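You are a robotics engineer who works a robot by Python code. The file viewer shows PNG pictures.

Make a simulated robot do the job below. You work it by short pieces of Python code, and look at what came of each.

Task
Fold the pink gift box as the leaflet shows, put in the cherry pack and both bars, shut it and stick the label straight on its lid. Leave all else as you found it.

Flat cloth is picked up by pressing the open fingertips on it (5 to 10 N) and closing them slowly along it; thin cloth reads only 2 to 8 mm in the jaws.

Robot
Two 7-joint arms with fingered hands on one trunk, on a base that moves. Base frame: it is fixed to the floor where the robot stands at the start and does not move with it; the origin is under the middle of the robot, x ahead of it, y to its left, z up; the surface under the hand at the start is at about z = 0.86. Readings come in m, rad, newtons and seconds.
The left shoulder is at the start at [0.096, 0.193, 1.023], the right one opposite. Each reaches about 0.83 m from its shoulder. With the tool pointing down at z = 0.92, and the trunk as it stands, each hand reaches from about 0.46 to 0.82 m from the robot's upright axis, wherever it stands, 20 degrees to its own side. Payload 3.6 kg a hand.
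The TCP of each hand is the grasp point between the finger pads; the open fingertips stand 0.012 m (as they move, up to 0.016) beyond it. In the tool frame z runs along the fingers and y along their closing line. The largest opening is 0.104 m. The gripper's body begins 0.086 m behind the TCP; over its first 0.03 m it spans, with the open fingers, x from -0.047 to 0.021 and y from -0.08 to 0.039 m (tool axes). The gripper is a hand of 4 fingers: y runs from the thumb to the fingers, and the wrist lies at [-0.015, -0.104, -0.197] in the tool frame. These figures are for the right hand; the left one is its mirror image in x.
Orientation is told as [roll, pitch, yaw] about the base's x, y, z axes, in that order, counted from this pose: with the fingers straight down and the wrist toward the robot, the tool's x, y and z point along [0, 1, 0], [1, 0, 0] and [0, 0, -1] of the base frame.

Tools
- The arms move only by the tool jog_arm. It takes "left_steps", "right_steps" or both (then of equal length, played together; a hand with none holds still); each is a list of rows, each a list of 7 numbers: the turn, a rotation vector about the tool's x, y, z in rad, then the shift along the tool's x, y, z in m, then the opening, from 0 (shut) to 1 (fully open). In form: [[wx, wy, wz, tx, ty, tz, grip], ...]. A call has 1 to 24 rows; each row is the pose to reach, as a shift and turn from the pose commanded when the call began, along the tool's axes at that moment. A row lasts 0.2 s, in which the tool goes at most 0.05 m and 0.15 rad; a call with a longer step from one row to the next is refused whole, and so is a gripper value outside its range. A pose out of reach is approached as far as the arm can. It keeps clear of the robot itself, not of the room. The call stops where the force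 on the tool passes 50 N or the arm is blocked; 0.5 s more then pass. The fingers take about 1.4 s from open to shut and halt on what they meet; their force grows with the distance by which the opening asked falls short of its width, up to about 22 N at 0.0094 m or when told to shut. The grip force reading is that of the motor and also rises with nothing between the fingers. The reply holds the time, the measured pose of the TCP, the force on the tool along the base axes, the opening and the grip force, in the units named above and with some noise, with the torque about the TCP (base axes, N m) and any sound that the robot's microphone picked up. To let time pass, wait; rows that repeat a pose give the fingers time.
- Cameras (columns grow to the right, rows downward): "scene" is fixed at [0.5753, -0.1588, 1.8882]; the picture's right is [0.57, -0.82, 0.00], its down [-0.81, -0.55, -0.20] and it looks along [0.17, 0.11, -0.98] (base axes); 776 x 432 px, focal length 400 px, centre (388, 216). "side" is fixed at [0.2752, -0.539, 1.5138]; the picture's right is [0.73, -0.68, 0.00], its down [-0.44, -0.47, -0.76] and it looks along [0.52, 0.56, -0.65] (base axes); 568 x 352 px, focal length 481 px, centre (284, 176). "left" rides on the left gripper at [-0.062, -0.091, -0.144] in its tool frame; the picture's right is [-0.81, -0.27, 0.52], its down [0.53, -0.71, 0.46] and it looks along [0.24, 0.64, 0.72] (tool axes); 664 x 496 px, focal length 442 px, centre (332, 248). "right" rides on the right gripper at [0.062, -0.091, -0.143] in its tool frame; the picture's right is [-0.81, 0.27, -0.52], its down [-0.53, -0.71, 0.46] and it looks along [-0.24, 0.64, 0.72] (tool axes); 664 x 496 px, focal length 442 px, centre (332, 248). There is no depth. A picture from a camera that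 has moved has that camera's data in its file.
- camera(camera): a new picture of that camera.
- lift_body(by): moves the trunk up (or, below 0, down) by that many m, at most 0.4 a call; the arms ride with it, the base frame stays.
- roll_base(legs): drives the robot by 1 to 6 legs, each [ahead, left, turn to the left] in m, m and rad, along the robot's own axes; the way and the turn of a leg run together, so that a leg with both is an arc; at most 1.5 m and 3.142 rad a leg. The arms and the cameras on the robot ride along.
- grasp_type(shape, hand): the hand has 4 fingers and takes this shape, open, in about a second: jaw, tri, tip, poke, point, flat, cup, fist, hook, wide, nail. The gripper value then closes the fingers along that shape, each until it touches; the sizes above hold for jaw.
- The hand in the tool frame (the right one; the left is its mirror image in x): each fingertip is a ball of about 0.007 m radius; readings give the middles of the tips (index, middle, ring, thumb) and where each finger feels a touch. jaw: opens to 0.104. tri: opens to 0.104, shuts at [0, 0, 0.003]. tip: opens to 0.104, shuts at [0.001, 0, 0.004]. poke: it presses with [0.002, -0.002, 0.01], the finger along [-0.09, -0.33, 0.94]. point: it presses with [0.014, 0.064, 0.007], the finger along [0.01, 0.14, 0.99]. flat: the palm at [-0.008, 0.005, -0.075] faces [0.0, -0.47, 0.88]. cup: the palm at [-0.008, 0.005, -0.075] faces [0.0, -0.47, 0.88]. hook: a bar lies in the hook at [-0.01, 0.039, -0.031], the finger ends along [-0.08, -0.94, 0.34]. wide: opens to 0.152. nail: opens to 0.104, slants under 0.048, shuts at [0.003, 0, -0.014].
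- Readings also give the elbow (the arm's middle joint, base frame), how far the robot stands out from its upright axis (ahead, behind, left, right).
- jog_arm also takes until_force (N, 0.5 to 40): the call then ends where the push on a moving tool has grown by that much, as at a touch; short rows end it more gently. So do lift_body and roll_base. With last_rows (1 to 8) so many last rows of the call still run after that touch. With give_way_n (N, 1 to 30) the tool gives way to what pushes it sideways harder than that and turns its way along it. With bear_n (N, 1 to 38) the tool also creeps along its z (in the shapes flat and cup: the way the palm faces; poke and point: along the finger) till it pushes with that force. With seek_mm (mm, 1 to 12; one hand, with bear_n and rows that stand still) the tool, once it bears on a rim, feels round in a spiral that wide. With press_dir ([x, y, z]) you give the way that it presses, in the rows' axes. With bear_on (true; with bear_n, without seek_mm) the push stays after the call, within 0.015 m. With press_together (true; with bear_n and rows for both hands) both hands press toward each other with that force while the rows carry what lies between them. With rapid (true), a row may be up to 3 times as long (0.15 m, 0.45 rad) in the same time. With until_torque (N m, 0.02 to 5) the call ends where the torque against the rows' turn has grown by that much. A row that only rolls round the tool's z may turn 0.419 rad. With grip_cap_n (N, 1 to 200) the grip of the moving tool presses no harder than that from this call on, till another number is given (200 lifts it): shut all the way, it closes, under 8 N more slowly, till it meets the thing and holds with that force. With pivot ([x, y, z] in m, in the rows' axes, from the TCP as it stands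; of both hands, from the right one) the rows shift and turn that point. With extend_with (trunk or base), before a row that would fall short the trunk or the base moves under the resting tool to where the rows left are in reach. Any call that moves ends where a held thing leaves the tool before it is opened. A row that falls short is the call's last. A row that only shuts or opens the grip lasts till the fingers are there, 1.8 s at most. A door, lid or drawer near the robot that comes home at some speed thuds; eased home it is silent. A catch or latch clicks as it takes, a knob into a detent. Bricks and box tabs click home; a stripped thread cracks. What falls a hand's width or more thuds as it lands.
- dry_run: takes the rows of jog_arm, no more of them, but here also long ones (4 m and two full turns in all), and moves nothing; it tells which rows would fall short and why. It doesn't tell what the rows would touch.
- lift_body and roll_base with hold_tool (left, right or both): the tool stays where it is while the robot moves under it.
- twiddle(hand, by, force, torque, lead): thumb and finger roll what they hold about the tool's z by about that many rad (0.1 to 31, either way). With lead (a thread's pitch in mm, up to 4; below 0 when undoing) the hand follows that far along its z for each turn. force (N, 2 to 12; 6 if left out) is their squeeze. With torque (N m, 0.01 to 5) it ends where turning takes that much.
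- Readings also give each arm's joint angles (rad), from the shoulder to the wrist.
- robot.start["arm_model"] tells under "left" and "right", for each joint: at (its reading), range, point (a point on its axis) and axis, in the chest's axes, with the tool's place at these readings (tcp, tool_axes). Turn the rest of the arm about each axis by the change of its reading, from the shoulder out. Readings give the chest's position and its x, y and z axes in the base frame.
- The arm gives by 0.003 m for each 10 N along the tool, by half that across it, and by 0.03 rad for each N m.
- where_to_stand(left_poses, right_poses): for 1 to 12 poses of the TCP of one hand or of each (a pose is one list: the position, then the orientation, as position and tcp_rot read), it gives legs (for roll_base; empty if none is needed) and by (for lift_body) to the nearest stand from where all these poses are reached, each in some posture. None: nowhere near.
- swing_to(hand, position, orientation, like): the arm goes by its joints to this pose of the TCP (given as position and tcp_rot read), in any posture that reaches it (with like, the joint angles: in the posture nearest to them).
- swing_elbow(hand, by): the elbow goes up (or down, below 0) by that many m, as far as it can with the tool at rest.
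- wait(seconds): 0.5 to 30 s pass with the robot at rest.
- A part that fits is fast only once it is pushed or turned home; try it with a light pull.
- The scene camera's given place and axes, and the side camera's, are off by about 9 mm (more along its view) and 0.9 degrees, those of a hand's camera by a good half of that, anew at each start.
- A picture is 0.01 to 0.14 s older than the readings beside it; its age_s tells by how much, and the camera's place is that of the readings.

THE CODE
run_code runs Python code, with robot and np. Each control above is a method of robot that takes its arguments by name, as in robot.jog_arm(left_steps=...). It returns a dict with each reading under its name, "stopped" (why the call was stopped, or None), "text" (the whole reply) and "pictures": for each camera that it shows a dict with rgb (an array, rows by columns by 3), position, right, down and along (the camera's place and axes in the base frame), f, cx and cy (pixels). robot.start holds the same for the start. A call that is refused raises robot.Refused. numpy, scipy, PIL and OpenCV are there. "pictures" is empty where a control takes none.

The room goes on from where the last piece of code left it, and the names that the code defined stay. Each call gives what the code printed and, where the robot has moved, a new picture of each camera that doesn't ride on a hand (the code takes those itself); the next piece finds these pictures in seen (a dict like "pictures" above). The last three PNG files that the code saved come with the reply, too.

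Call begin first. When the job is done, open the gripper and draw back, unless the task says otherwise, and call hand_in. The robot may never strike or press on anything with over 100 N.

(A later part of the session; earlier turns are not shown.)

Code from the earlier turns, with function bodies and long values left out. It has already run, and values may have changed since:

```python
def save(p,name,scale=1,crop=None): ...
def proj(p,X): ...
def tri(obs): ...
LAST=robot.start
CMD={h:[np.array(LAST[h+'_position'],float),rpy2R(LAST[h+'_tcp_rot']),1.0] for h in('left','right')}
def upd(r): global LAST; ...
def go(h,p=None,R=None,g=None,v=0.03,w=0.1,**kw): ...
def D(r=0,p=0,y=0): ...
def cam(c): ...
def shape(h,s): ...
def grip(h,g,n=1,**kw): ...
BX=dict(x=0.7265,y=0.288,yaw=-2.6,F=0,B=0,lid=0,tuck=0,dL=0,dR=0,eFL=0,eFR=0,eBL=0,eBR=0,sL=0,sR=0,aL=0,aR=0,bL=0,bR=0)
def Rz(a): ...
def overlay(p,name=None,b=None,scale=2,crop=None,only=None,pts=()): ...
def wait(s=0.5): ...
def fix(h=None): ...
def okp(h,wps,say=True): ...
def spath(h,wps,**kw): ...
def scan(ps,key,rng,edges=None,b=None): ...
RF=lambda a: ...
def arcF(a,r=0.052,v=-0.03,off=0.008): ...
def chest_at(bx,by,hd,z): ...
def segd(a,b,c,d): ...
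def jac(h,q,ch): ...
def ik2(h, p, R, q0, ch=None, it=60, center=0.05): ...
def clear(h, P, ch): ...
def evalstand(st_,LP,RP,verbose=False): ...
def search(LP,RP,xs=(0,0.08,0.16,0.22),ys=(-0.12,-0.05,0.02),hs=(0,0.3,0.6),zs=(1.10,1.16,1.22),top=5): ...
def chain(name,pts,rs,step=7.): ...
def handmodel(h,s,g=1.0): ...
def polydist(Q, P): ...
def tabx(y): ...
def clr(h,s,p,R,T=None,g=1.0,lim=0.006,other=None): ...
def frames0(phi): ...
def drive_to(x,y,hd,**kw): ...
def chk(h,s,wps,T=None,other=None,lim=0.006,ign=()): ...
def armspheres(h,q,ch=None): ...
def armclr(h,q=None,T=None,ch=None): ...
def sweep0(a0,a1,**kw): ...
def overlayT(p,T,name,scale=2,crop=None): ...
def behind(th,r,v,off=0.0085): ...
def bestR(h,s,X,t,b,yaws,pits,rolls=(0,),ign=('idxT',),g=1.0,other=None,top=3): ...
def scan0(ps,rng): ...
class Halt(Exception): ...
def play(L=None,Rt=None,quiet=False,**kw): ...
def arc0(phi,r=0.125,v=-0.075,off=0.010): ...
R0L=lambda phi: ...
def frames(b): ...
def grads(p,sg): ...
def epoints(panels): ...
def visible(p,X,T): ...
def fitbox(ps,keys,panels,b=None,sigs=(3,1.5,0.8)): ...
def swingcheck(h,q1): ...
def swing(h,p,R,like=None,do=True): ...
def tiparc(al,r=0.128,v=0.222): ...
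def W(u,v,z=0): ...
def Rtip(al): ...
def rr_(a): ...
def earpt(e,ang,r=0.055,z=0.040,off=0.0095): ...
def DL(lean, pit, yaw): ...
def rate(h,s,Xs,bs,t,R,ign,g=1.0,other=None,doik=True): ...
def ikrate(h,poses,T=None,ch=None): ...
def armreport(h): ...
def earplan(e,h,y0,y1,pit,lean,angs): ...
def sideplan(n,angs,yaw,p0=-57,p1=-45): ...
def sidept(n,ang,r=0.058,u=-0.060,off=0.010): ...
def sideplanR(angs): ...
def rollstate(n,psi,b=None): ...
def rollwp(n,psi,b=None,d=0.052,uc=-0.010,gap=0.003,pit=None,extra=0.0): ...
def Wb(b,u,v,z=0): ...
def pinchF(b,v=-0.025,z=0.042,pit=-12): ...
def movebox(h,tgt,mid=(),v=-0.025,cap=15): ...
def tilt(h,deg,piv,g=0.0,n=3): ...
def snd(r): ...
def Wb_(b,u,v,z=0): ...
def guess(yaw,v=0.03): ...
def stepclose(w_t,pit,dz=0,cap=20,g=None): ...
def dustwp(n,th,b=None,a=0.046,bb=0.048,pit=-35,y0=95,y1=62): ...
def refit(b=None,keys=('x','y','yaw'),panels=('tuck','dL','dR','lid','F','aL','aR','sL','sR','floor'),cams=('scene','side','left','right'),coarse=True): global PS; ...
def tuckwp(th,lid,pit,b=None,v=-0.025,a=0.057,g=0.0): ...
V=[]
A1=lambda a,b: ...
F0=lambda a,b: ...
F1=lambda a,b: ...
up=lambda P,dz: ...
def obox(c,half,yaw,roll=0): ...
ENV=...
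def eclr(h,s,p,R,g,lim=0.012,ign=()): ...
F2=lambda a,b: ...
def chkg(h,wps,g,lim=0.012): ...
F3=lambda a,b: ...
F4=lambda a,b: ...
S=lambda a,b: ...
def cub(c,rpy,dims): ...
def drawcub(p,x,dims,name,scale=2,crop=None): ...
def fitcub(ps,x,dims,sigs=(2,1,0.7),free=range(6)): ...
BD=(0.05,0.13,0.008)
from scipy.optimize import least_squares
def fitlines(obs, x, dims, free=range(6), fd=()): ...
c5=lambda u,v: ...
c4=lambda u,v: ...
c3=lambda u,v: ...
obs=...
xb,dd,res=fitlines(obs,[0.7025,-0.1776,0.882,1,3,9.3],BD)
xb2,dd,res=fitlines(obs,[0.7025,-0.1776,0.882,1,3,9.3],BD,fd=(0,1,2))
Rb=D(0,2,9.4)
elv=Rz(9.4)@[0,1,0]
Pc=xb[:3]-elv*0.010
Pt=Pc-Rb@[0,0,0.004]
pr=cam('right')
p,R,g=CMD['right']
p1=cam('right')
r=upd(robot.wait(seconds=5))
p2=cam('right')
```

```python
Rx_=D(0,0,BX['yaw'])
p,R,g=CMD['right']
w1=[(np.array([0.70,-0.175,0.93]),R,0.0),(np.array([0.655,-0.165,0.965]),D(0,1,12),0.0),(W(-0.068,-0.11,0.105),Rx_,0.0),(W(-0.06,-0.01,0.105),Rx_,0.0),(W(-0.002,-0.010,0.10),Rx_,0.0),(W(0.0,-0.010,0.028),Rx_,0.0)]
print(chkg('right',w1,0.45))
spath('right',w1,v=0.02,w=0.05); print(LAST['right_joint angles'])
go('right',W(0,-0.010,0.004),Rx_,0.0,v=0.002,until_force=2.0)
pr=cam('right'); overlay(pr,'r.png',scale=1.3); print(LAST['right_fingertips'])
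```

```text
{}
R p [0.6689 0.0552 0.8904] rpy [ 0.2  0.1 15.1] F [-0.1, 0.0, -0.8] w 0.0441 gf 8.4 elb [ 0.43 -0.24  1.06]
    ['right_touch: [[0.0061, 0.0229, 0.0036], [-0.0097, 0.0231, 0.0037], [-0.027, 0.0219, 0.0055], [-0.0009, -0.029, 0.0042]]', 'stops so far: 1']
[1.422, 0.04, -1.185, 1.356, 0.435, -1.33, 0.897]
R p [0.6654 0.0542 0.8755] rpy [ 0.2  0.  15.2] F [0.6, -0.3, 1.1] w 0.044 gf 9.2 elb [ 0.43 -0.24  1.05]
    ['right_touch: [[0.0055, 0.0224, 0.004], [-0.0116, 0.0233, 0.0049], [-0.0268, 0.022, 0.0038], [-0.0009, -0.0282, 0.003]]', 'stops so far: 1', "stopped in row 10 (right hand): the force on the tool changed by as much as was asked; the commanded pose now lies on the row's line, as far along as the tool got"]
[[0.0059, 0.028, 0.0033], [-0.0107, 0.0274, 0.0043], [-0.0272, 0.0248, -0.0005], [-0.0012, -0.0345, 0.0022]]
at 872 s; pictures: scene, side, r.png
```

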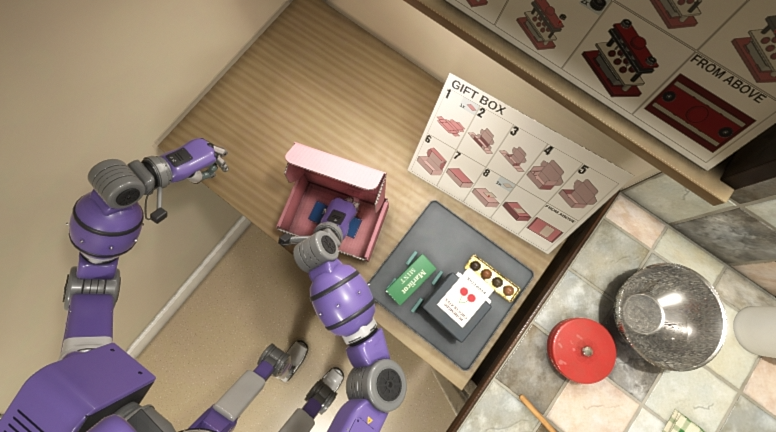

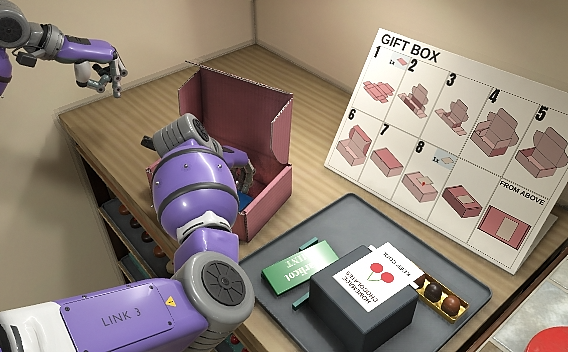

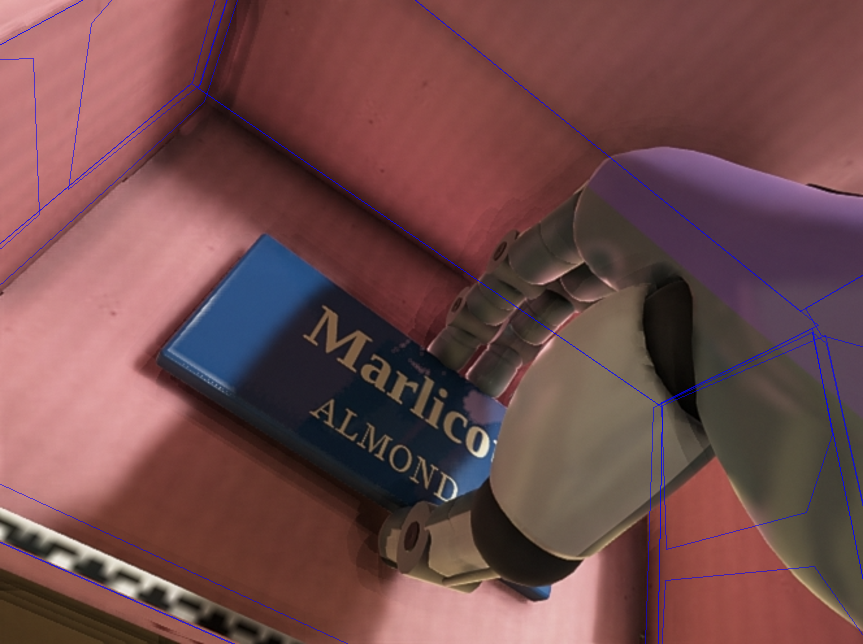

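```python
p,R,g=CMD['right']
go('right',p+[0,0,0.0008],R,0.0,quiet=True)
grip('right',0.60,2); fix('right')
spath('right',[(W(-0.002,-0.01,0.10),Rx_,0.6),(W(-0.07,-0.01,0.12),Rx_,0.6)],v=0.025)
pr=cam('right'); save(pr,'a.png',1.2)
spath('right',[(W(-0.08,-0.16,0.14),Rx_,0.6),(np.array([0.63,-0.25,1.01]),D(0,8,10),0.8)],v=0.03,quiet=True); wait(0.5)
V.append(cam('right'))
spath('right',[(np.array([0.66,-0.24,1.02]),D(0,0,60),0.8)],v=0.03); wait(0.5); print(LAST['right_joint angles'],armclr('right'))
V.append(cam('right'))
save(V[-2],'b.png',2,(0,150,400,496)); save(V[-1],'c.png',2,(0,150,400,496)); print(len(V))
```

```text
R p [0.6678 0.0529 0.8766] rpy [ 0.2  0.1 15.1] F [0.5, 0.4, 0.5] w 0.062 gf 0.0 elb [ 0.43 -0.24  1.05]
    ['left_mean force: [-0.13, 0.03, -0.17]', 'right_mean force: [-0.01, -0.04, -0.12]', 'stops so far: 1']
R p [0.597  0.0393 0.9805] rpy [-0.2  0.  15. ] F [0.0, 0.5, 0.1] w 0.0628 gf 0.0 elb [ 0.44 -0.26  1.07]
    ['stops so far: 1']
R p [ 0.6585 -0.2394  1.0194] rpy [ 0.1  0.2 60.1] F [-0.8, 0.4, -0.1] w 0.0842 gf 0.2 elb [ 0.38 -0.45  1.1 ]
    ['stops so far: 1']
[1.438, 0.745, -0.688, 1.567, 1.422, -1.443, -0.456] ('disp', 163)
8
at 882 s; pictures: scene, side, a.png, b.png, c.png
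```

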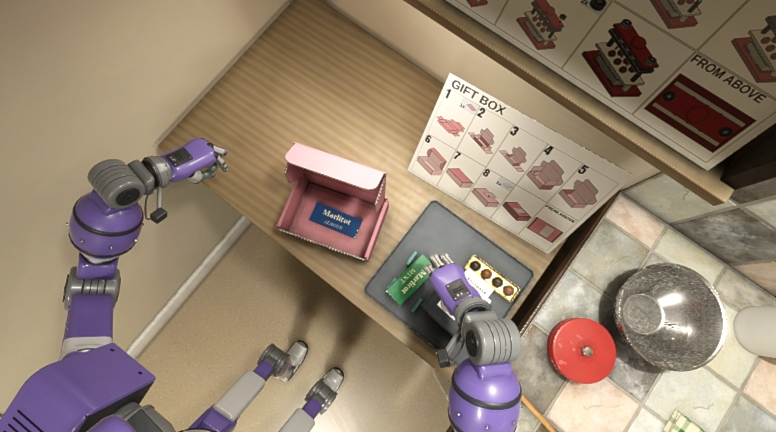

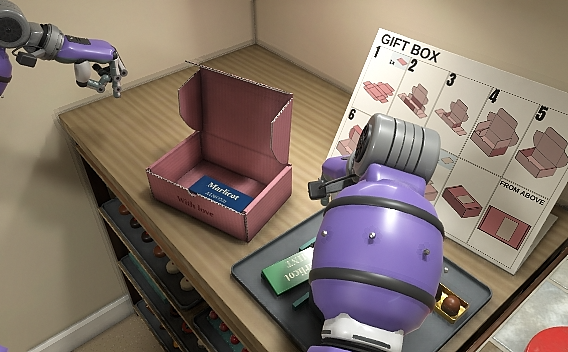

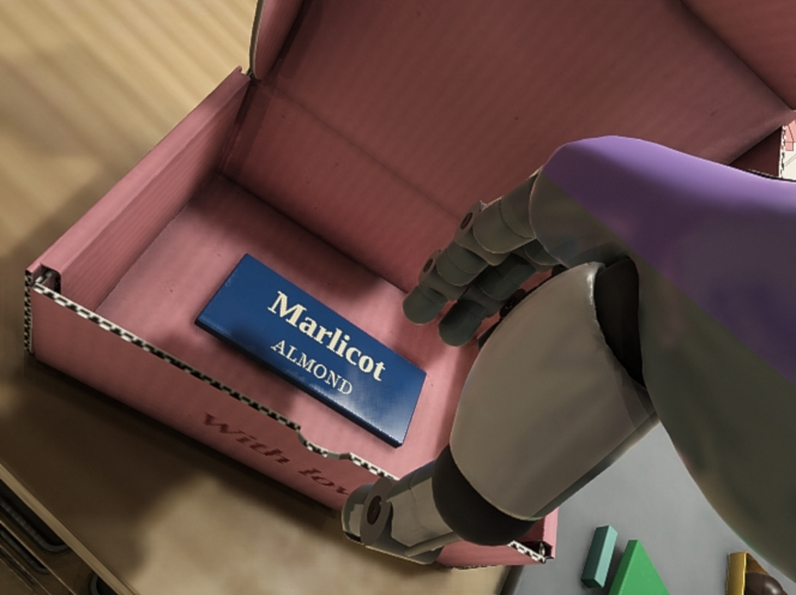

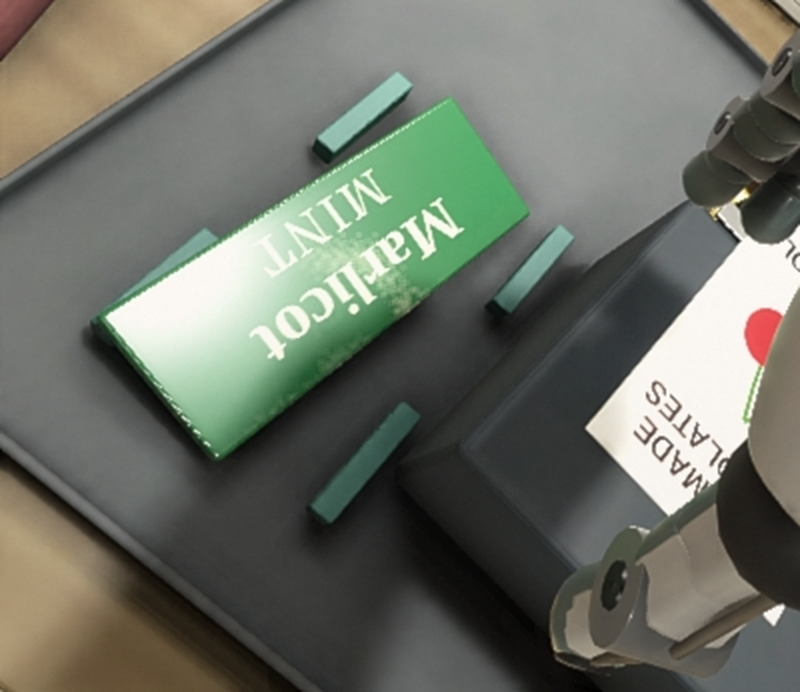

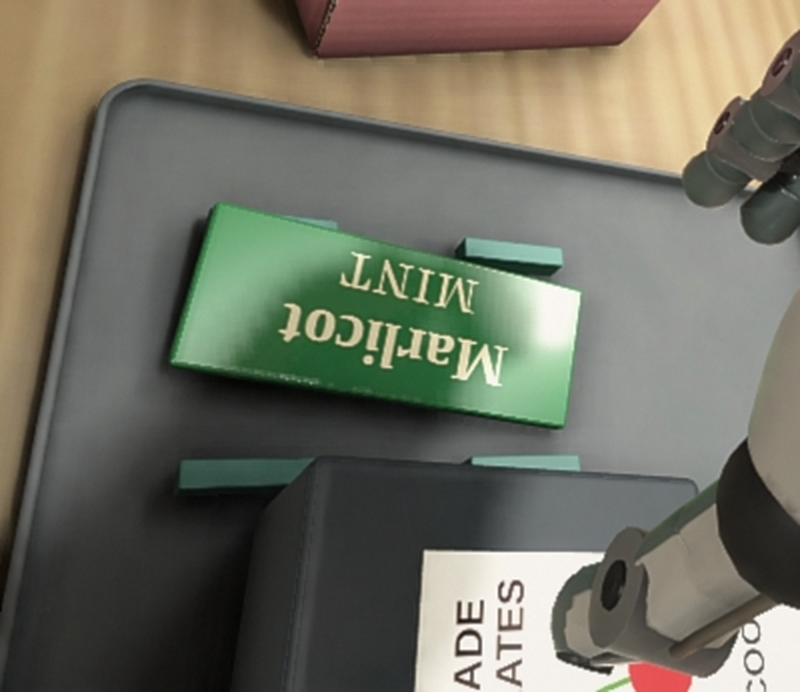

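```python
c2=lambda u,v:(u/2,150+v/2)
GD=(0.13,0.05,0.008)
obs=[(V[6],0,1,*c2(440,101)),(V[6],0,1,*c2(115,301)),(V[6],0,3,*c2(456,104)),(V[6],0,3,*c2(524,205)),(V[6],5,6,*c2(105,325)),(V[6],5,6,*c2(207,454)),(V[6],2,3,*c2(230,455)),(V[6],2,3,*c2(522,221)),
 (V[7],0,1,*c2(570,288)),(V[7],0,1,*c2(228,205)),(V[7],0,3,*c2(581,302)),(V[7],0,3,*c2(566,418)),(V[7],6,7,*c2(180,367)),(V[7],6,7,*c2(553,428)),(V[7],1,2,*c2(211,213)),(V[7],1,2,*c2(171,354))]
xg,dd,res=fitlines(obs,[0.645,-0.18,0.876,10,6,-9],GD); print(xg.round(4),res)
xg2,dd,res=fitlines(obs,[0.645,-0.18,0.876,10,6,-9],GD,fd=(0,1)); print(xg2.round(4),dd.round(4),res)
C,Rg=cub(xg[:3],xg[3:],GD); print(C.round(4))
drawcub(V[6],xg,GD,'b.png',2,(0,150,400,496)); drawcub(V[7],xg,GD,'c.png',2,(0,150,400,496))
for nm,o in {'ribFL far':[(V[6],*c2(400,72)),(V[7],*c2(562,247))],'ribFL near':[(V[6],*c2(317,138)),(V[7],*c2(466,238))],'ribNL far':[(V[6],*c2(208,229)),(V[7],*c2(336,222))],'ribNR near':[(V[6],*c2(309,505)),(V[7],*c2(181,461))]}.items():
    X,e=tri(o); print(nm,X.round(4),np.round(e,1))
```

```text
[  0.6464  -0.1797   0.8721   9.2954   0.9868 -10.6358] [ 2.8  4.4  0.4  1.7 -0.3  1.8  2.4  0.7  0.2 -0.4 -1.7 -1.3  2.3  1.9  0.2 -1.1]
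[  0.6487  -0.1785   0.8661  11.2117   2.0119 -10.3089] [0.1336 0.0534 0.008 ] [ 0.   1.2  0.6  1.  -0.9  1.   1.2  0.6 -0.1 -1.3 -0.7 -0.9 -1.  -0.9  0.6 -0.6]
[[ 0.7149 -0.1681  0.8789]
 [ 0.5871 -0.1441  0.8812]
 [ 0.5779 -0.1926  0.8731]
 [ 0.7056 -0.2166  0.8709]
 [ 0.715  -0.1668  0.871 ]
 [ 0.5872 -0.1428  0.8733]
 [ 0.578  -0.1913  0.8652]
 [ 0.7058 -0.2153  0.863 ]]
ribFL far [ 0.713  -0.1471  0.8724] [0.6 0.5]
ribFL near [ 0.675  -0.1438  0.867 ] [0.9 0.8]
ribNL far [ 0.6267 -0.1428  0.8703] [0.3 0.3]
ribNR near [ 0.5835 -0.2216  0.8643] [0.8 0.8]
at 882 s; pictures: b.png, c.png
```

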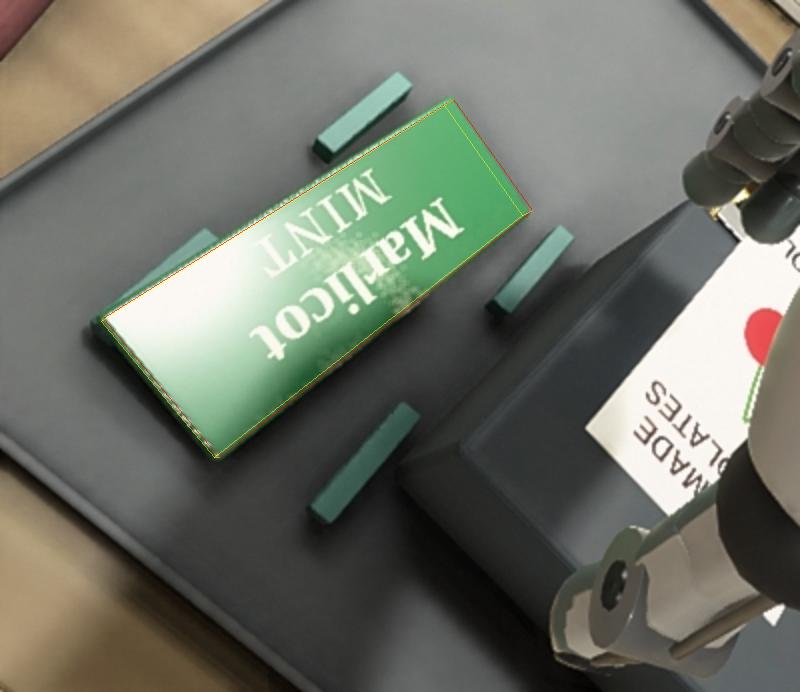

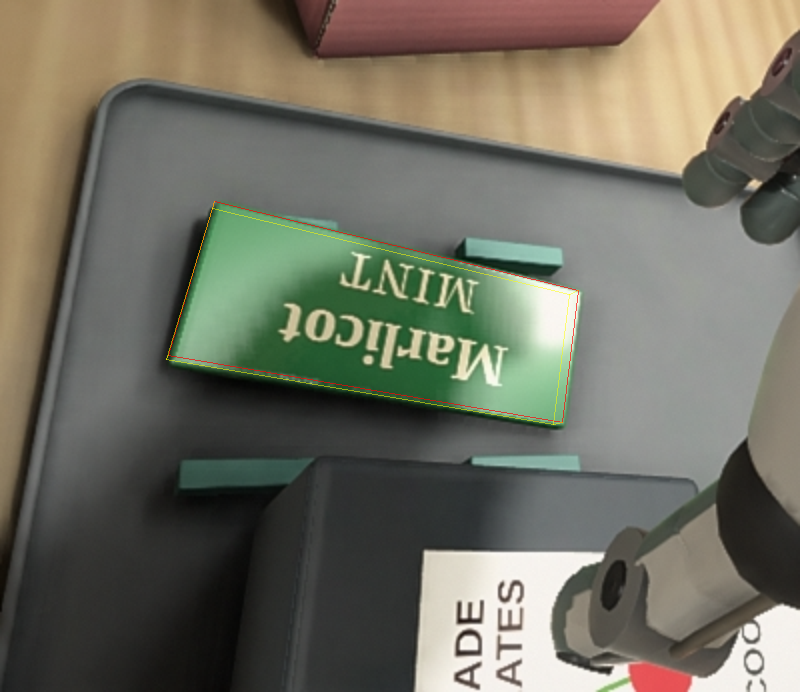

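```python
spath('right',[(np.array([0.62,-0.17,1.03]),D(0,-10,25),0.8),(W(-0.09,-0.02,0.13),D(0,-12,15),0.8)],v=0.03); wait(0.5)
sd=cam('side'); sc=cam('scene')
drawcub(sd,xg,GD,'a.png',9,(245,220,355,305)); drawcub(sc,xg,GD,'b.png',12,(375,245,445,315)); save(sd,'c.png',9,(245,220,355,305))
```

```text
R p [0.5799 0.0226 0.9897] rpy [ -0.3 -11.9  15.2] F [1.0, -0.2, 0.1] w 0.0842 gf 0.0 elb [ 0.41 -0.28  1.03]
    ['stops so far: 1']
at 886 s; pictures: scene, side, a.png, b.png, c.png
```

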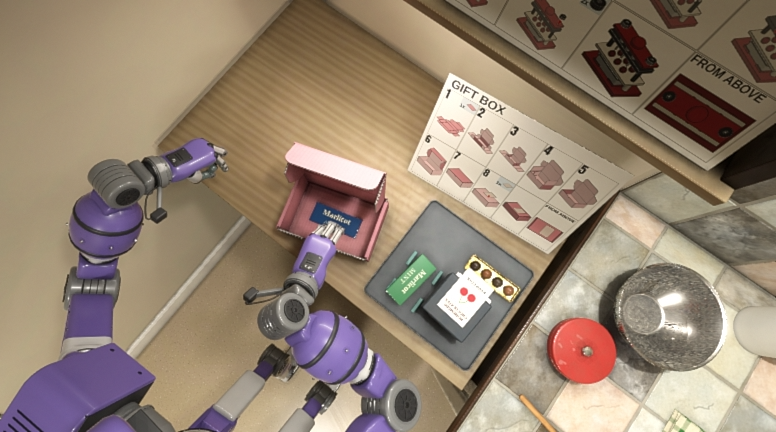

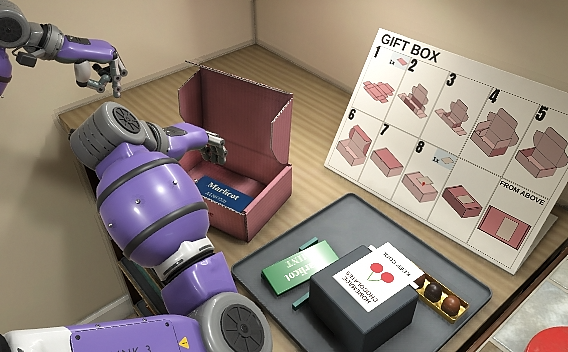

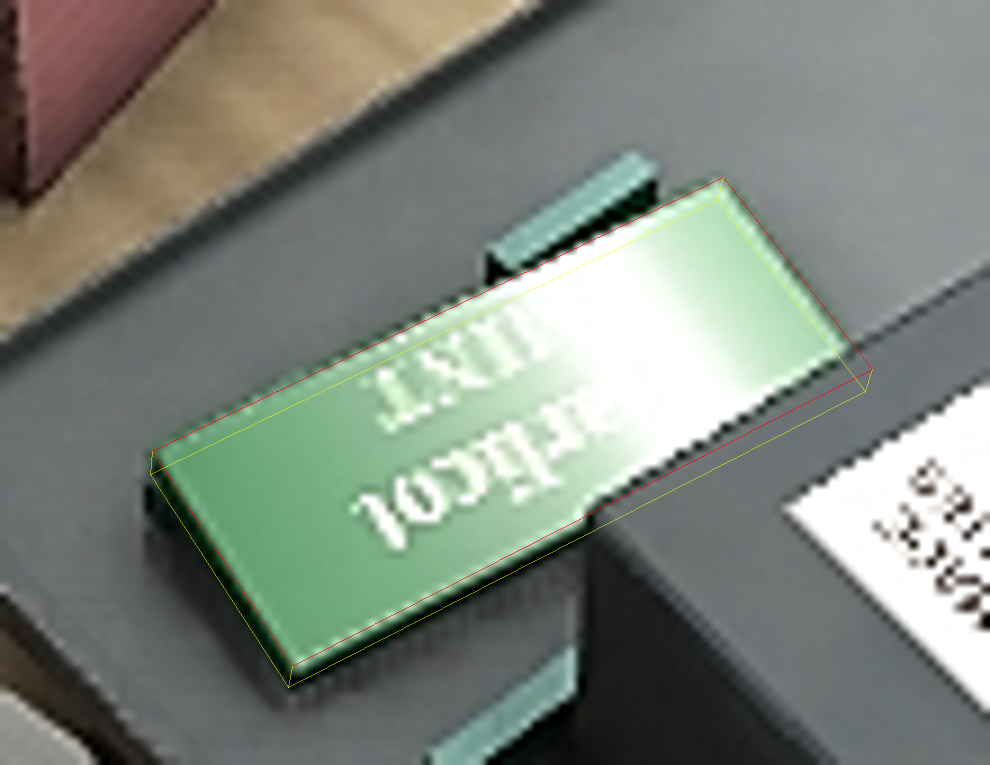

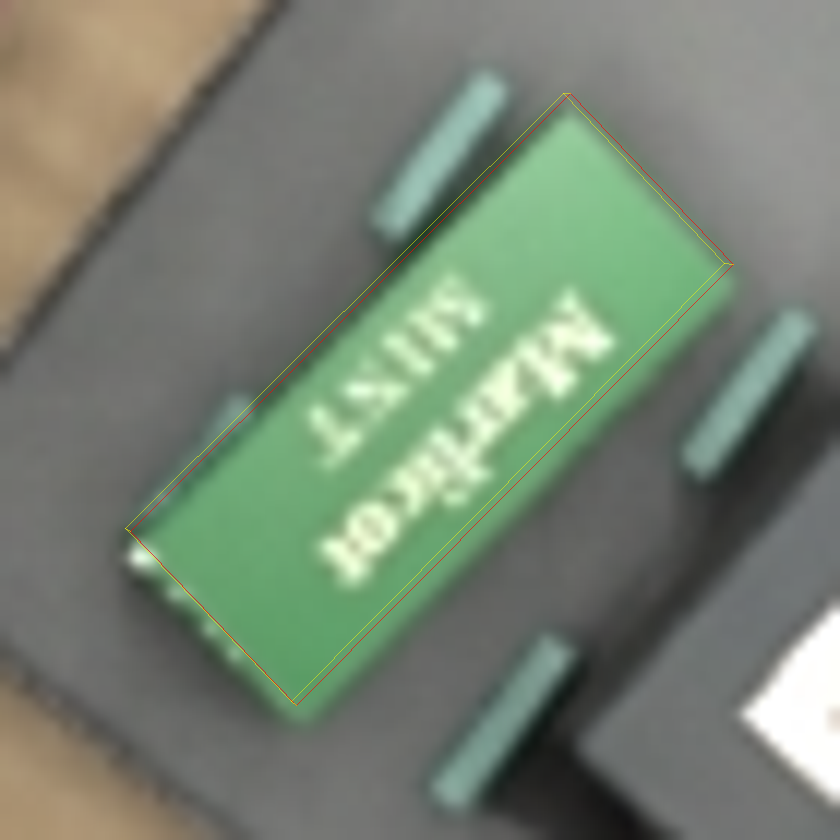

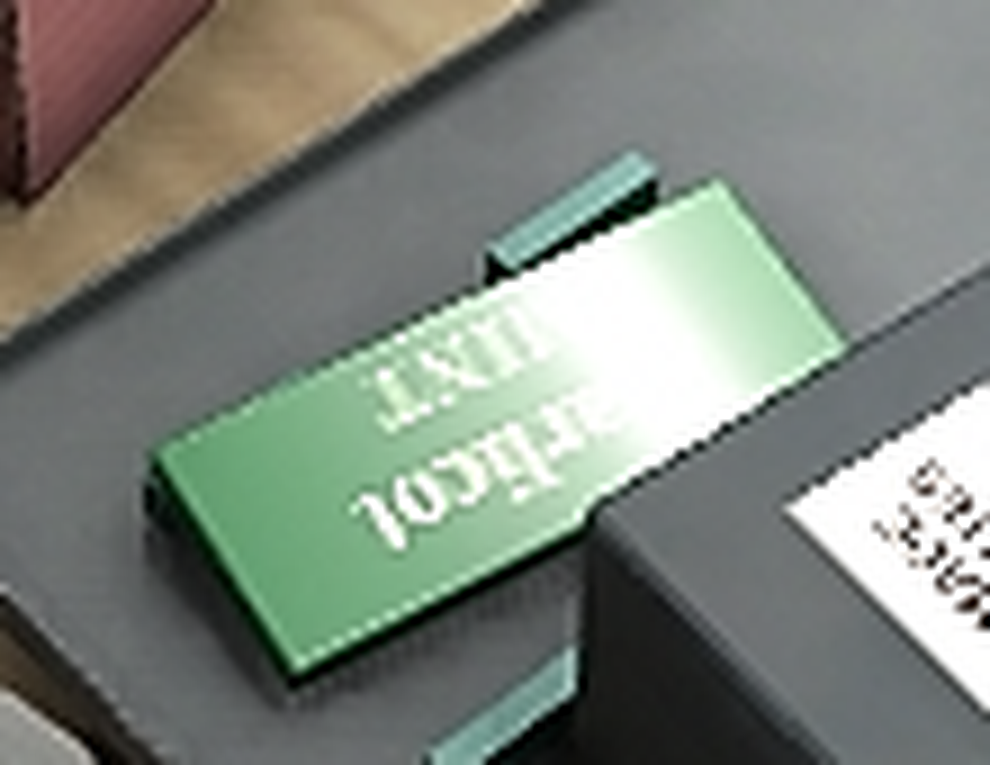

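```python
cs=lambda u,v:(245+u/9,220+v/9); cc=lambda u,v:(375+u/12,245+v/12)
obs2=[(sd,0,1,*cs(700,186)),(sd,0,1,*cs(175,445)),(sd,0,3,*cs(732,190)),(sd,0,3,*cs(842,340)),(sd,5,6,*cs(165,495)),(sd,5,6,*cs(283,676)),(sd,6,7,*cs(305,683)),(sd,6,7,*cs(580,530)),
 (sc,0,1,*cc(555,120)),(sc,0,1,*cc(265,420)),(sc,0,3,*cc(585,118)),(sc,0,3,*cc(728,270)),(sc,2,3,*cc(722,305)),(sc,2,3,*cc(320,715)),(sc,1,2,*cc(285,712)),(sc,1,2,*cc(140,570))]
xg,dd,res=fitlines(obs+obs2*3,[0.645,-0.18,0.876,10,6,-9],GD); print(xg.round(4),res[:32])
C,Rg=cub(xg[:3],xg[3:],GD); print(C.round(4))
xg2,dd,res=fitlines(obs+obs2*3,[0.645,-0.18,0.876,10,6,-9],GD,fd=(0,1,2)); print(xg2.round(4),dd.round(4),res[:32])
```

```text
[  0.6459  -0.1802   0.8733   9.395    1.3446 -10.5013] [ 3.2  5.1  0.5  1.8 -0.9  1.3  1.2  0.1  0.2 -0.5 -1.8 -1.3  2.   1.6 -0.6 -1.9  0.2 -0.6  0.1  0.7 -0.1 -0.1  0.5 -0.7 -0.5 -1.1  0.4  0.6  1.5  1.6  0.9
  1.4]
[[ 0.7143 -0.1685  0.8798]
 [ 0.5865 -0.1448  0.8829]
 [ 0.5774 -0.1933  0.8747]
 [ 0.7052 -0.2169  0.8717]
 [ 0.7144 -0.1672  0.8719]
 [ 0.5866 -0.1435  0.875 ]
 [ 0.5774 -0.1919  0.8668]
 [ 0.7052 -0.2156  0.8638]]
[  0.6461  -0.1802   0.8734   9.6628  -0.1739 -10.9263] [0.1304 0.0529 0.0021] [ 1.5  2.5  0.3  1.3 -0.4  1.5  0.1 -1.8 -0.9 -0.8 -1.8 -1.7  0.2  0.3 -0.8 -2.3 -0.2 -0.3  0.1  0.6  0.3  0.1  0.  -0.9 -1.  -1.9  0.5  0.6  1.   1.4  0.8
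  1.4]
at 886 s; pictures: none, as the robot has not moved
```

```python
ENV['green']=obox([0.646,-0.180,0.873],[0.065,0.025,0.004],-10.5,10)
ENV['rib3']=obox([0.688,-0.146,0.871],[0.021,0.004,0.007],-2.6); ENV['rib4']=obox([0.605,-0.142,0.871],[0.021,0.004,0.007],-2.6)
Rg_=D(0,-4.5,79.5); ax=Rz(-10.5)@[1,0,0]
Pg=np.array([0.646,-0.1805,0.0])-ax*0.004; Pg[2]=0.8785
print(Pg,eclr('right','jaw',Pg,Rg_,0.60,0.015))
for t in np.linspace(0,1,6):
    P=Pg*(1-t)+np.array([0.688,-0.177,0.8785])*t+[0,0.006*np.sin(np.pi*t),0.021]; R=D(0,-4.5*(1-t),79.5-77*t)
    Cb=P+R@[-0.004,0,0.007]; Cs=np.array([Cb+R@[a*0.065,b*0.025,0] for a in(1,-1) for b in(1,-1)])
    c,hf,Rb_=ENV['disp']; q=np.abs((Cs-c)@Rb_)-hf
    print(round(t,1),eclr('right','jaw',P,R,0.45,0.015,ign=('green',)),'bar-disp',np.linalg.norm(np.maximum(q,0),axis=1).min().round(4),'ymax',Cs[:,1].max().round(3),clr('right','jaw',P,R,BX,0.6,0.02))
wr=[(np.array([0.61,-0.14,1.02]),D(0,-8,35),0.6),(Pg+[0,0,0.10],Rg_,0.6),(Pg+[0,0,0.025],Rg_,0.6)]
print(chk('right','jaw',wr,lim=0.015),okp('right',wr))
```

```text
[ 0.6421 -0.1798  0.8785] {'disp:th': 3, 'disp:th2': 6, 'rib2:th': 13, 'rib2:th2': 5, 'rib2:thT': 8, 'green:idx2': 13, 'green:idxT': 6, 'green:mid2': 11, 'green:midT': 6, 'green:ring2': 14, 'green:ringT': 6, 'green:th2': 12, 'green:thT': 6, 'tray:idxT': 7, 'tray:mid2': 15, 'tray:midT': 7, 'tray:ringT': 10, 'tray:th2': 10, 'tray:thT': 2, 'rib3:mid2': 3, 'rib3:midT': 0, 'rib3:ring': 13, 'rib3:ring2': 5, 'rib3:ringT': -4, 'rib4:idx2': 13, 'rib4:idxT': 10}
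0.0 {'disp:th': 5, 'disp:th2': 11, 'rib3:midT': 15} bar-disp 0.0332 ymax -0.144 {}
0.2 {'disp:th': 14, 'rib3:idxT': 14, 'rib3:midT': 13} bar-disp 0.0214 ymax -0.126 {}
0.4 {'rib3:idxT': 12, 'rib3:midT': 13} bar-disp 0.0116 ymax -0.114 {}
0.6 {'rib3:idxT': 11} bar-disp 0.004 ymax -0.108 {}
0.8 {'rib3:idxT': 13} bar-disp 0.0 ymax -0.108 {}
1.0 {} bar-disp 0.0 ymax -0.115 {}
{} True
at 886 s; pictures: scene, side
```

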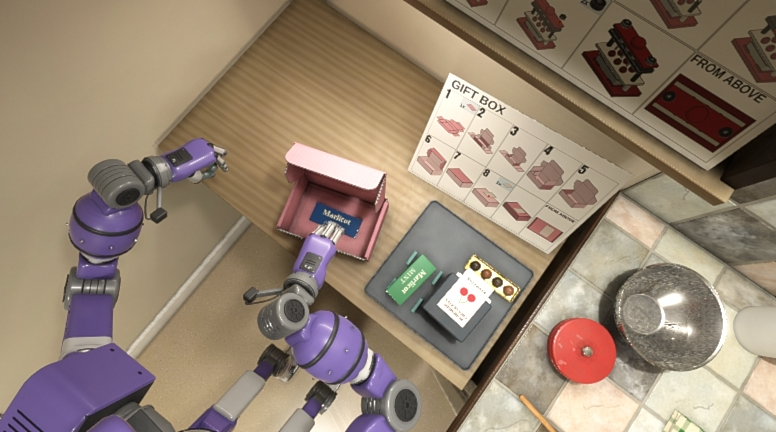

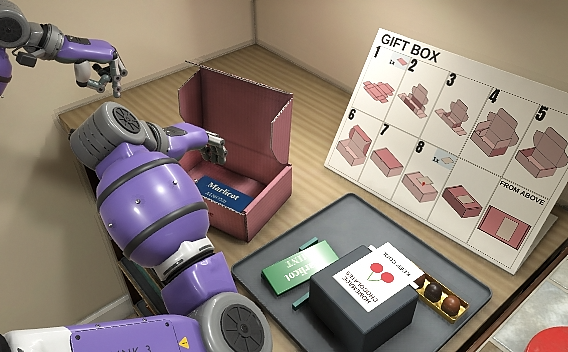

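```python
for pit in (0,-5):
    R=D(0,pit,87.4); P=np.array([0.642,-0.124,0.8855])
    print(pit,eclr('right','jaw',P,R,0.60,0.015,ign=('green',)),clr('right','jaw',P,R,BX,0.6,0.02),clr('right','jaw',P+[0,0,0.05],R,BX,0.6,0.02))
spath('right',[(np.array([0.62,-0.12,1.02]),D(0,-5,5),0.8),(np.array([0.646,-0.172,0.99]),D(0,0,-10.5),0.8)],v=0.03)
shape('right','wide'); print(LAST['right_fingertips'],LAST['right_grip_width'])
for g in (0.95,0.86):
    grip('right',g,3,quiet=True); print(g,LAST['right_fingertips'],LAST['right_grip_width'])
grip('right',1.0,2,quiet=True)
wait(0.5); pr=cam('right'); V.append(pr); drawcub(pr,xg,GD,'r.png',1.5); print(LAST['right_joint angles'])
```

```text
0 {'tray:thT': 12, 'rimL:idxT': 9, 'rimL:midT': 9, 'rimL:ringT': 10, 'rib4:thT': 14} {'F:idx': 13, 'F:idxT': 14, 'eFR:idx': 7, 'eFR:idxT': 9, 'eFR:mid': 4, 'eFR:mid2': 12, 'eFR:ring': 17, 'eFR:ring2': 20, 'sR:idx': 4, 'sR:idxT': 6, 'sR:mid': 1, 'sR:mid2': 9, 'sR:midT': 19, 'sR:ring': 14, 'sR:ring2': 17, 'aR:idx': 10, 'aR:mid': 5, 'aR:ring': 18, 'bR:idx': 12, 'bR:idxT': 14, 'bR:mid': 9, 'bR:mid2': 17, 'table:idxT': 14, 'table:midT': 14, 'table:ringT': 18, 'table:thT': 16} {'F:idx': 19, 'F:idxT': 16, 'eFR:idx': 16, 'eFR:idxT': 11, 'eFR:mid': 20, 'eFR:mid2': 16, 'sR:idx': 12, 'sR:idxT': 8, 'sR:mid': 16, 'sR:mid2': 12, 'sR:midT': 19, 'sR:ring2': 18, 'aR:idx': 12, 'aR:idxT': 8, 'aR:mid': 16, 'aR:mid2': 12, 'aR:midT': 19, 'aR:ring2': 18, 'bR:idx': 18, 'bR:idxT': 15, 'bR:mid2': 19}
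-5 {'tray:thT': 9, 'rimL:idxT': 10, 'rimL:midT': 10, 'rimL:ringT': 12, 'rib4:thT': 14} {'F:idx': 14, 'F:idxT': 14, 'eFR:idx': 10, 'eFR:idxT': 10, 'eFR:mid': 8, 'eFR:mid2': 13, 'sR:idx': 7, 'sR:idxT': 7, 'sR:mid': 5, 'sR:mid2': 10, 'sR:midT': 18, 'sR:ring': 17, 'sR:ring2': 18, 'aR:idx': 11, 'aR:mid': 5, 'aR:ring': 20, 'bR:idx': 15, 'bR:idxT': 15, 'bR:mid': 13, 'bR:mid2': 18, 'table:idxT': 18, 'table:midT': 18, 'table:thT': 12} {'F:idxT': 18, 'eFR:idx': 19, 'eFR:idxT': 14, 'eFR:mid2': 19, 'sR:idx': 16, 'sR:idxT': 10, 'sR:mid': 20, 'sR:mid2': 16, 'sR:midT': 18, 'aR:idx': 16, 'aR:idxT': 10, 'aR:mid': 20, 'aR:mid2': 16, 'aR:midT': 18, 'bR:idxT': 17}
R p [ 0.644  -0.17    0.9917] rpy [ -0.2   0.1 -10.2] F [-0.3, 0.0, -0.5] w 0.0842 gf 0.1 elb [ 0.4  -0.38  1.05]
    ['stops so far: 1']
[[0.0063, 0.0803, -0.0124], [-0.0109, 0.0787, -0.0111], [-0.0281, 0.0808, -0.0148], [0.0, -0.0829, -0.0136]] 0.1503
0.95 [[0.0064, 0.0788, -0.0108], [-0.0112, 0.0794, -0.0104], [-0.0279, 0.0803, -0.0136], [-0.0005, -0.0802, -0.0112]] 0.1443
0.86 [[0.0064, 0.072, -0.0063], [-0.0113, 0.0719, -0.0052], [-0.0278, 0.0737, -0.0073], [-0.0003, -0.0732, -0.0054]] 0.1315
[1.323, 0.473, -0.791, 1.936, 0.454, -1.845, 0.997]
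at 893 s; pictures: scene, side, r.png
```

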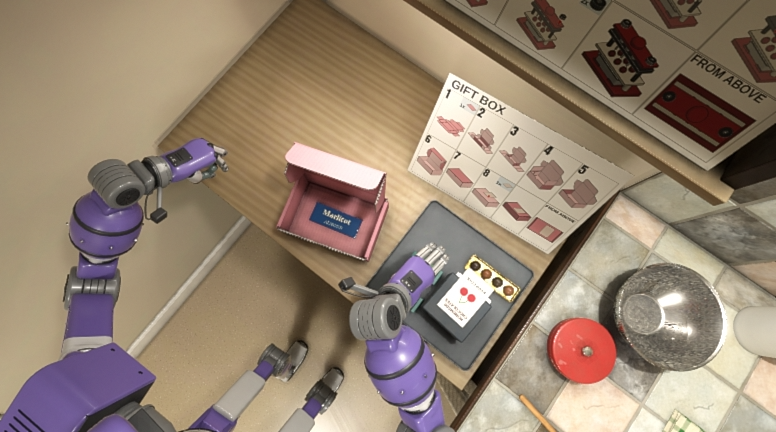

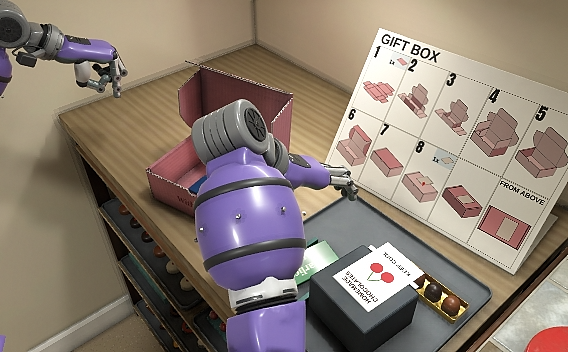

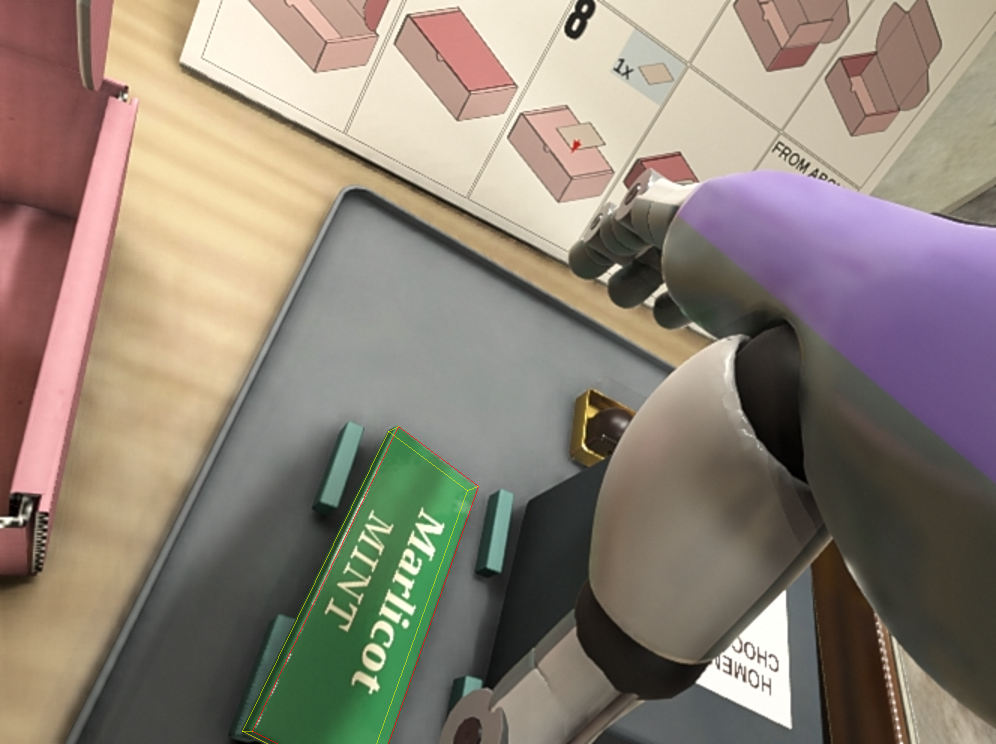

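```python
Rw=DL(8,0,-10.5); acr=Rz(-10.5)@[0,1,0]
Pw=np.array([0.6459,-0.1802,0])+acr*0.008; Pw[2]=0.8695
print(eclr('right','wide',Pw,Rw,1.0,0.015))
spath('right',[(Pw+[0,0,0.03],Rw,0.96)],v=0.02,quiet=True)
go('right',Pw,Rw,0.96,v=0.003,until_force=2.5)
pr=cam('right'); drawcub(pr,xg,GD,'a.png',1.5)
grip('right',0.0,2,grip_cap_n=8); print(LAST['right_fingertips'])
pr=cam('right'); drawcub(pr,xg,GD,'r.png',1.5)
```

```text
{'disp:palmT': 14, 'rib1:ring2': 14, 'rib1:ringT': 14, 'green:idx2': 14, 'green:idxT': 11, 'green:mid2': 15, 'green:midT': 11, 'green:ringT': 12, 'green:th': 14, 'green:th2': 8, 'green:thT': 13, 'tray:idxT': 14, 'tray:midT': 11, 'tray:ringT': 12, 'tray:thT': 13, 'rib4:th2': 15}
R p [ 0.6478 -0.1703  0.8713] rpy [  7.9   0.  -10.3] F [0.1, 0.5, -0.3] w 0.1464 gf 0.0 elb [ 0.34 -0.4   1.  ]
    ['stops so far: 1']
R p [ 0.646  -0.1707  0.8717] rpy [  7.9  -0.1 -10.3] F [0.0, 0.4, 2.3] w 0.128 gf 8.2 elb [ 0.34 -0.4   1.  ]
    ['left_mean force: [-0.23, 0.01, -0.05]', 'right_mean force: [0.07, -0.15, 0.51]', 'right_touch: [[0.0069, 0.0654, -0.0068], [-0.0109, 0.0656, -0.0024], [-0.0271, 0.0652, -0.0054], [-0.0001, -0.0656, -0.012]]', 'stops so far: 1']
[[0.0061, 0.071, -0.004], [-0.0111, 0.0712, -0.0033], [-0.0274, 0.0702, -0.0053], [0.0008, -0.0726, -0.0061]]
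at 899 s; pictures: scene, side, a.png, r.png
```

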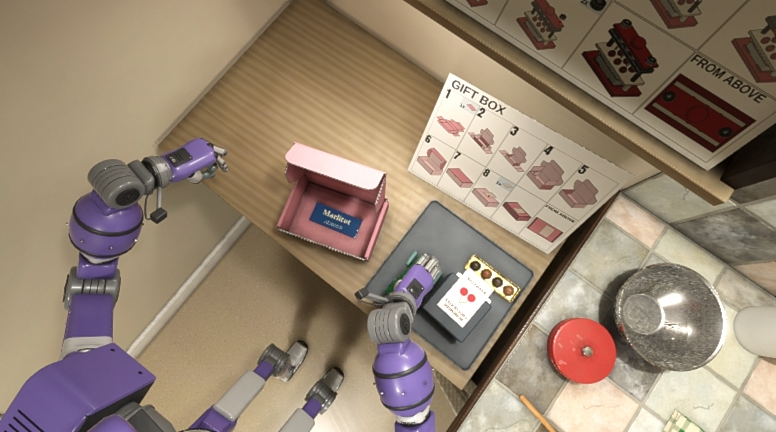

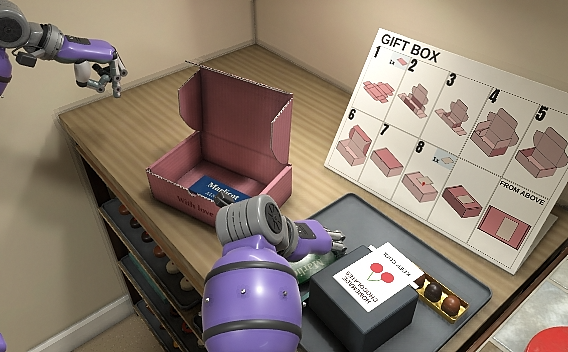

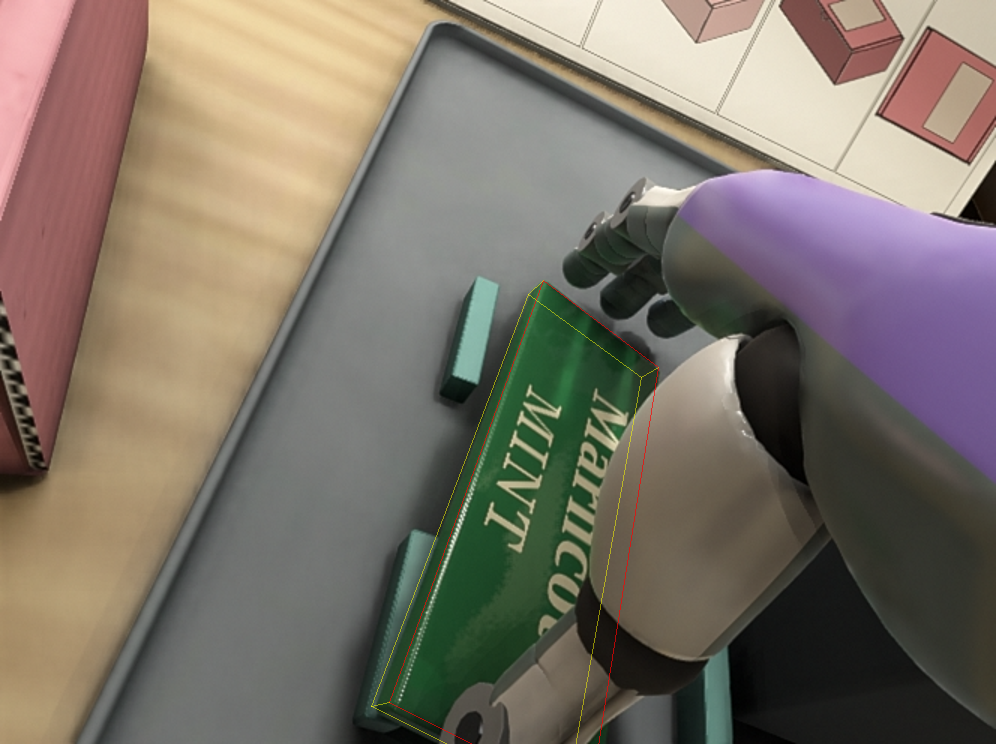

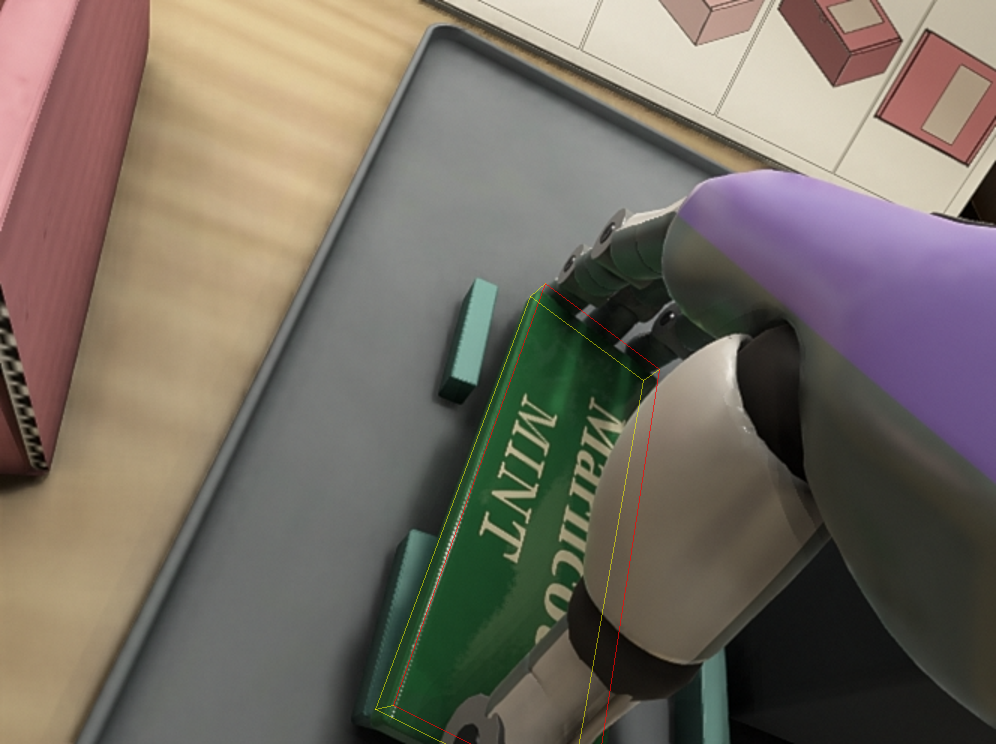

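```python
p,R,g=CMD['right']
go('right',p+[0,0,0.024],R,0.0,v=0.005)
pr=cam('right'); save(pr,'a.png',1.3)
R2=DL(-2,0,-2.6); P2=np.array([0.645,-0.118,0.892])
print(clr('right','wide',P2-[0,0,0.015],R2,BX,1.0,0.02))
spath('right',[(P2,R2,0.0)],v=0.008,w=0.04)
pr=cam('right'); save(pr,'b.png',1.3)
```

```text
R p [ 0.6461 -0.1714  0.893 ] rpy [  7.9   0.  -10.3] F [-1.1, 0.7, -0.7] w 0.1248 gf 8.0 elb [ 0.35 -0.4   1.01]
    ['right_touch: [[0.0057, 0.0654, -0.0048], [-0.011, 0.0648, -0.0035], [-0.0269, 0.0645, -0.0067], [-0.0005, -0.0654, -0.0108]]', 'stops so far: 1']
{}
R p [ 0.6458 -0.1177  0.8938] rpy [-2.3 -0.2 -3. ] F [-0.7, -0.2, 0.1] w 0.1255 gf 7.5 elb [ 0.38 -0.35  1.01]
    ['right_touch: [[0.0075, 0.065, -0.0048], [-0.0098, 0.0655, -0.0022], [-0.0274, 0.0656, -0.0054], [0.0004, -0.0648, -0.0124]]', 'stops so far: 1']
at 902 s; pictures: scene, side, a.png, b.png
```

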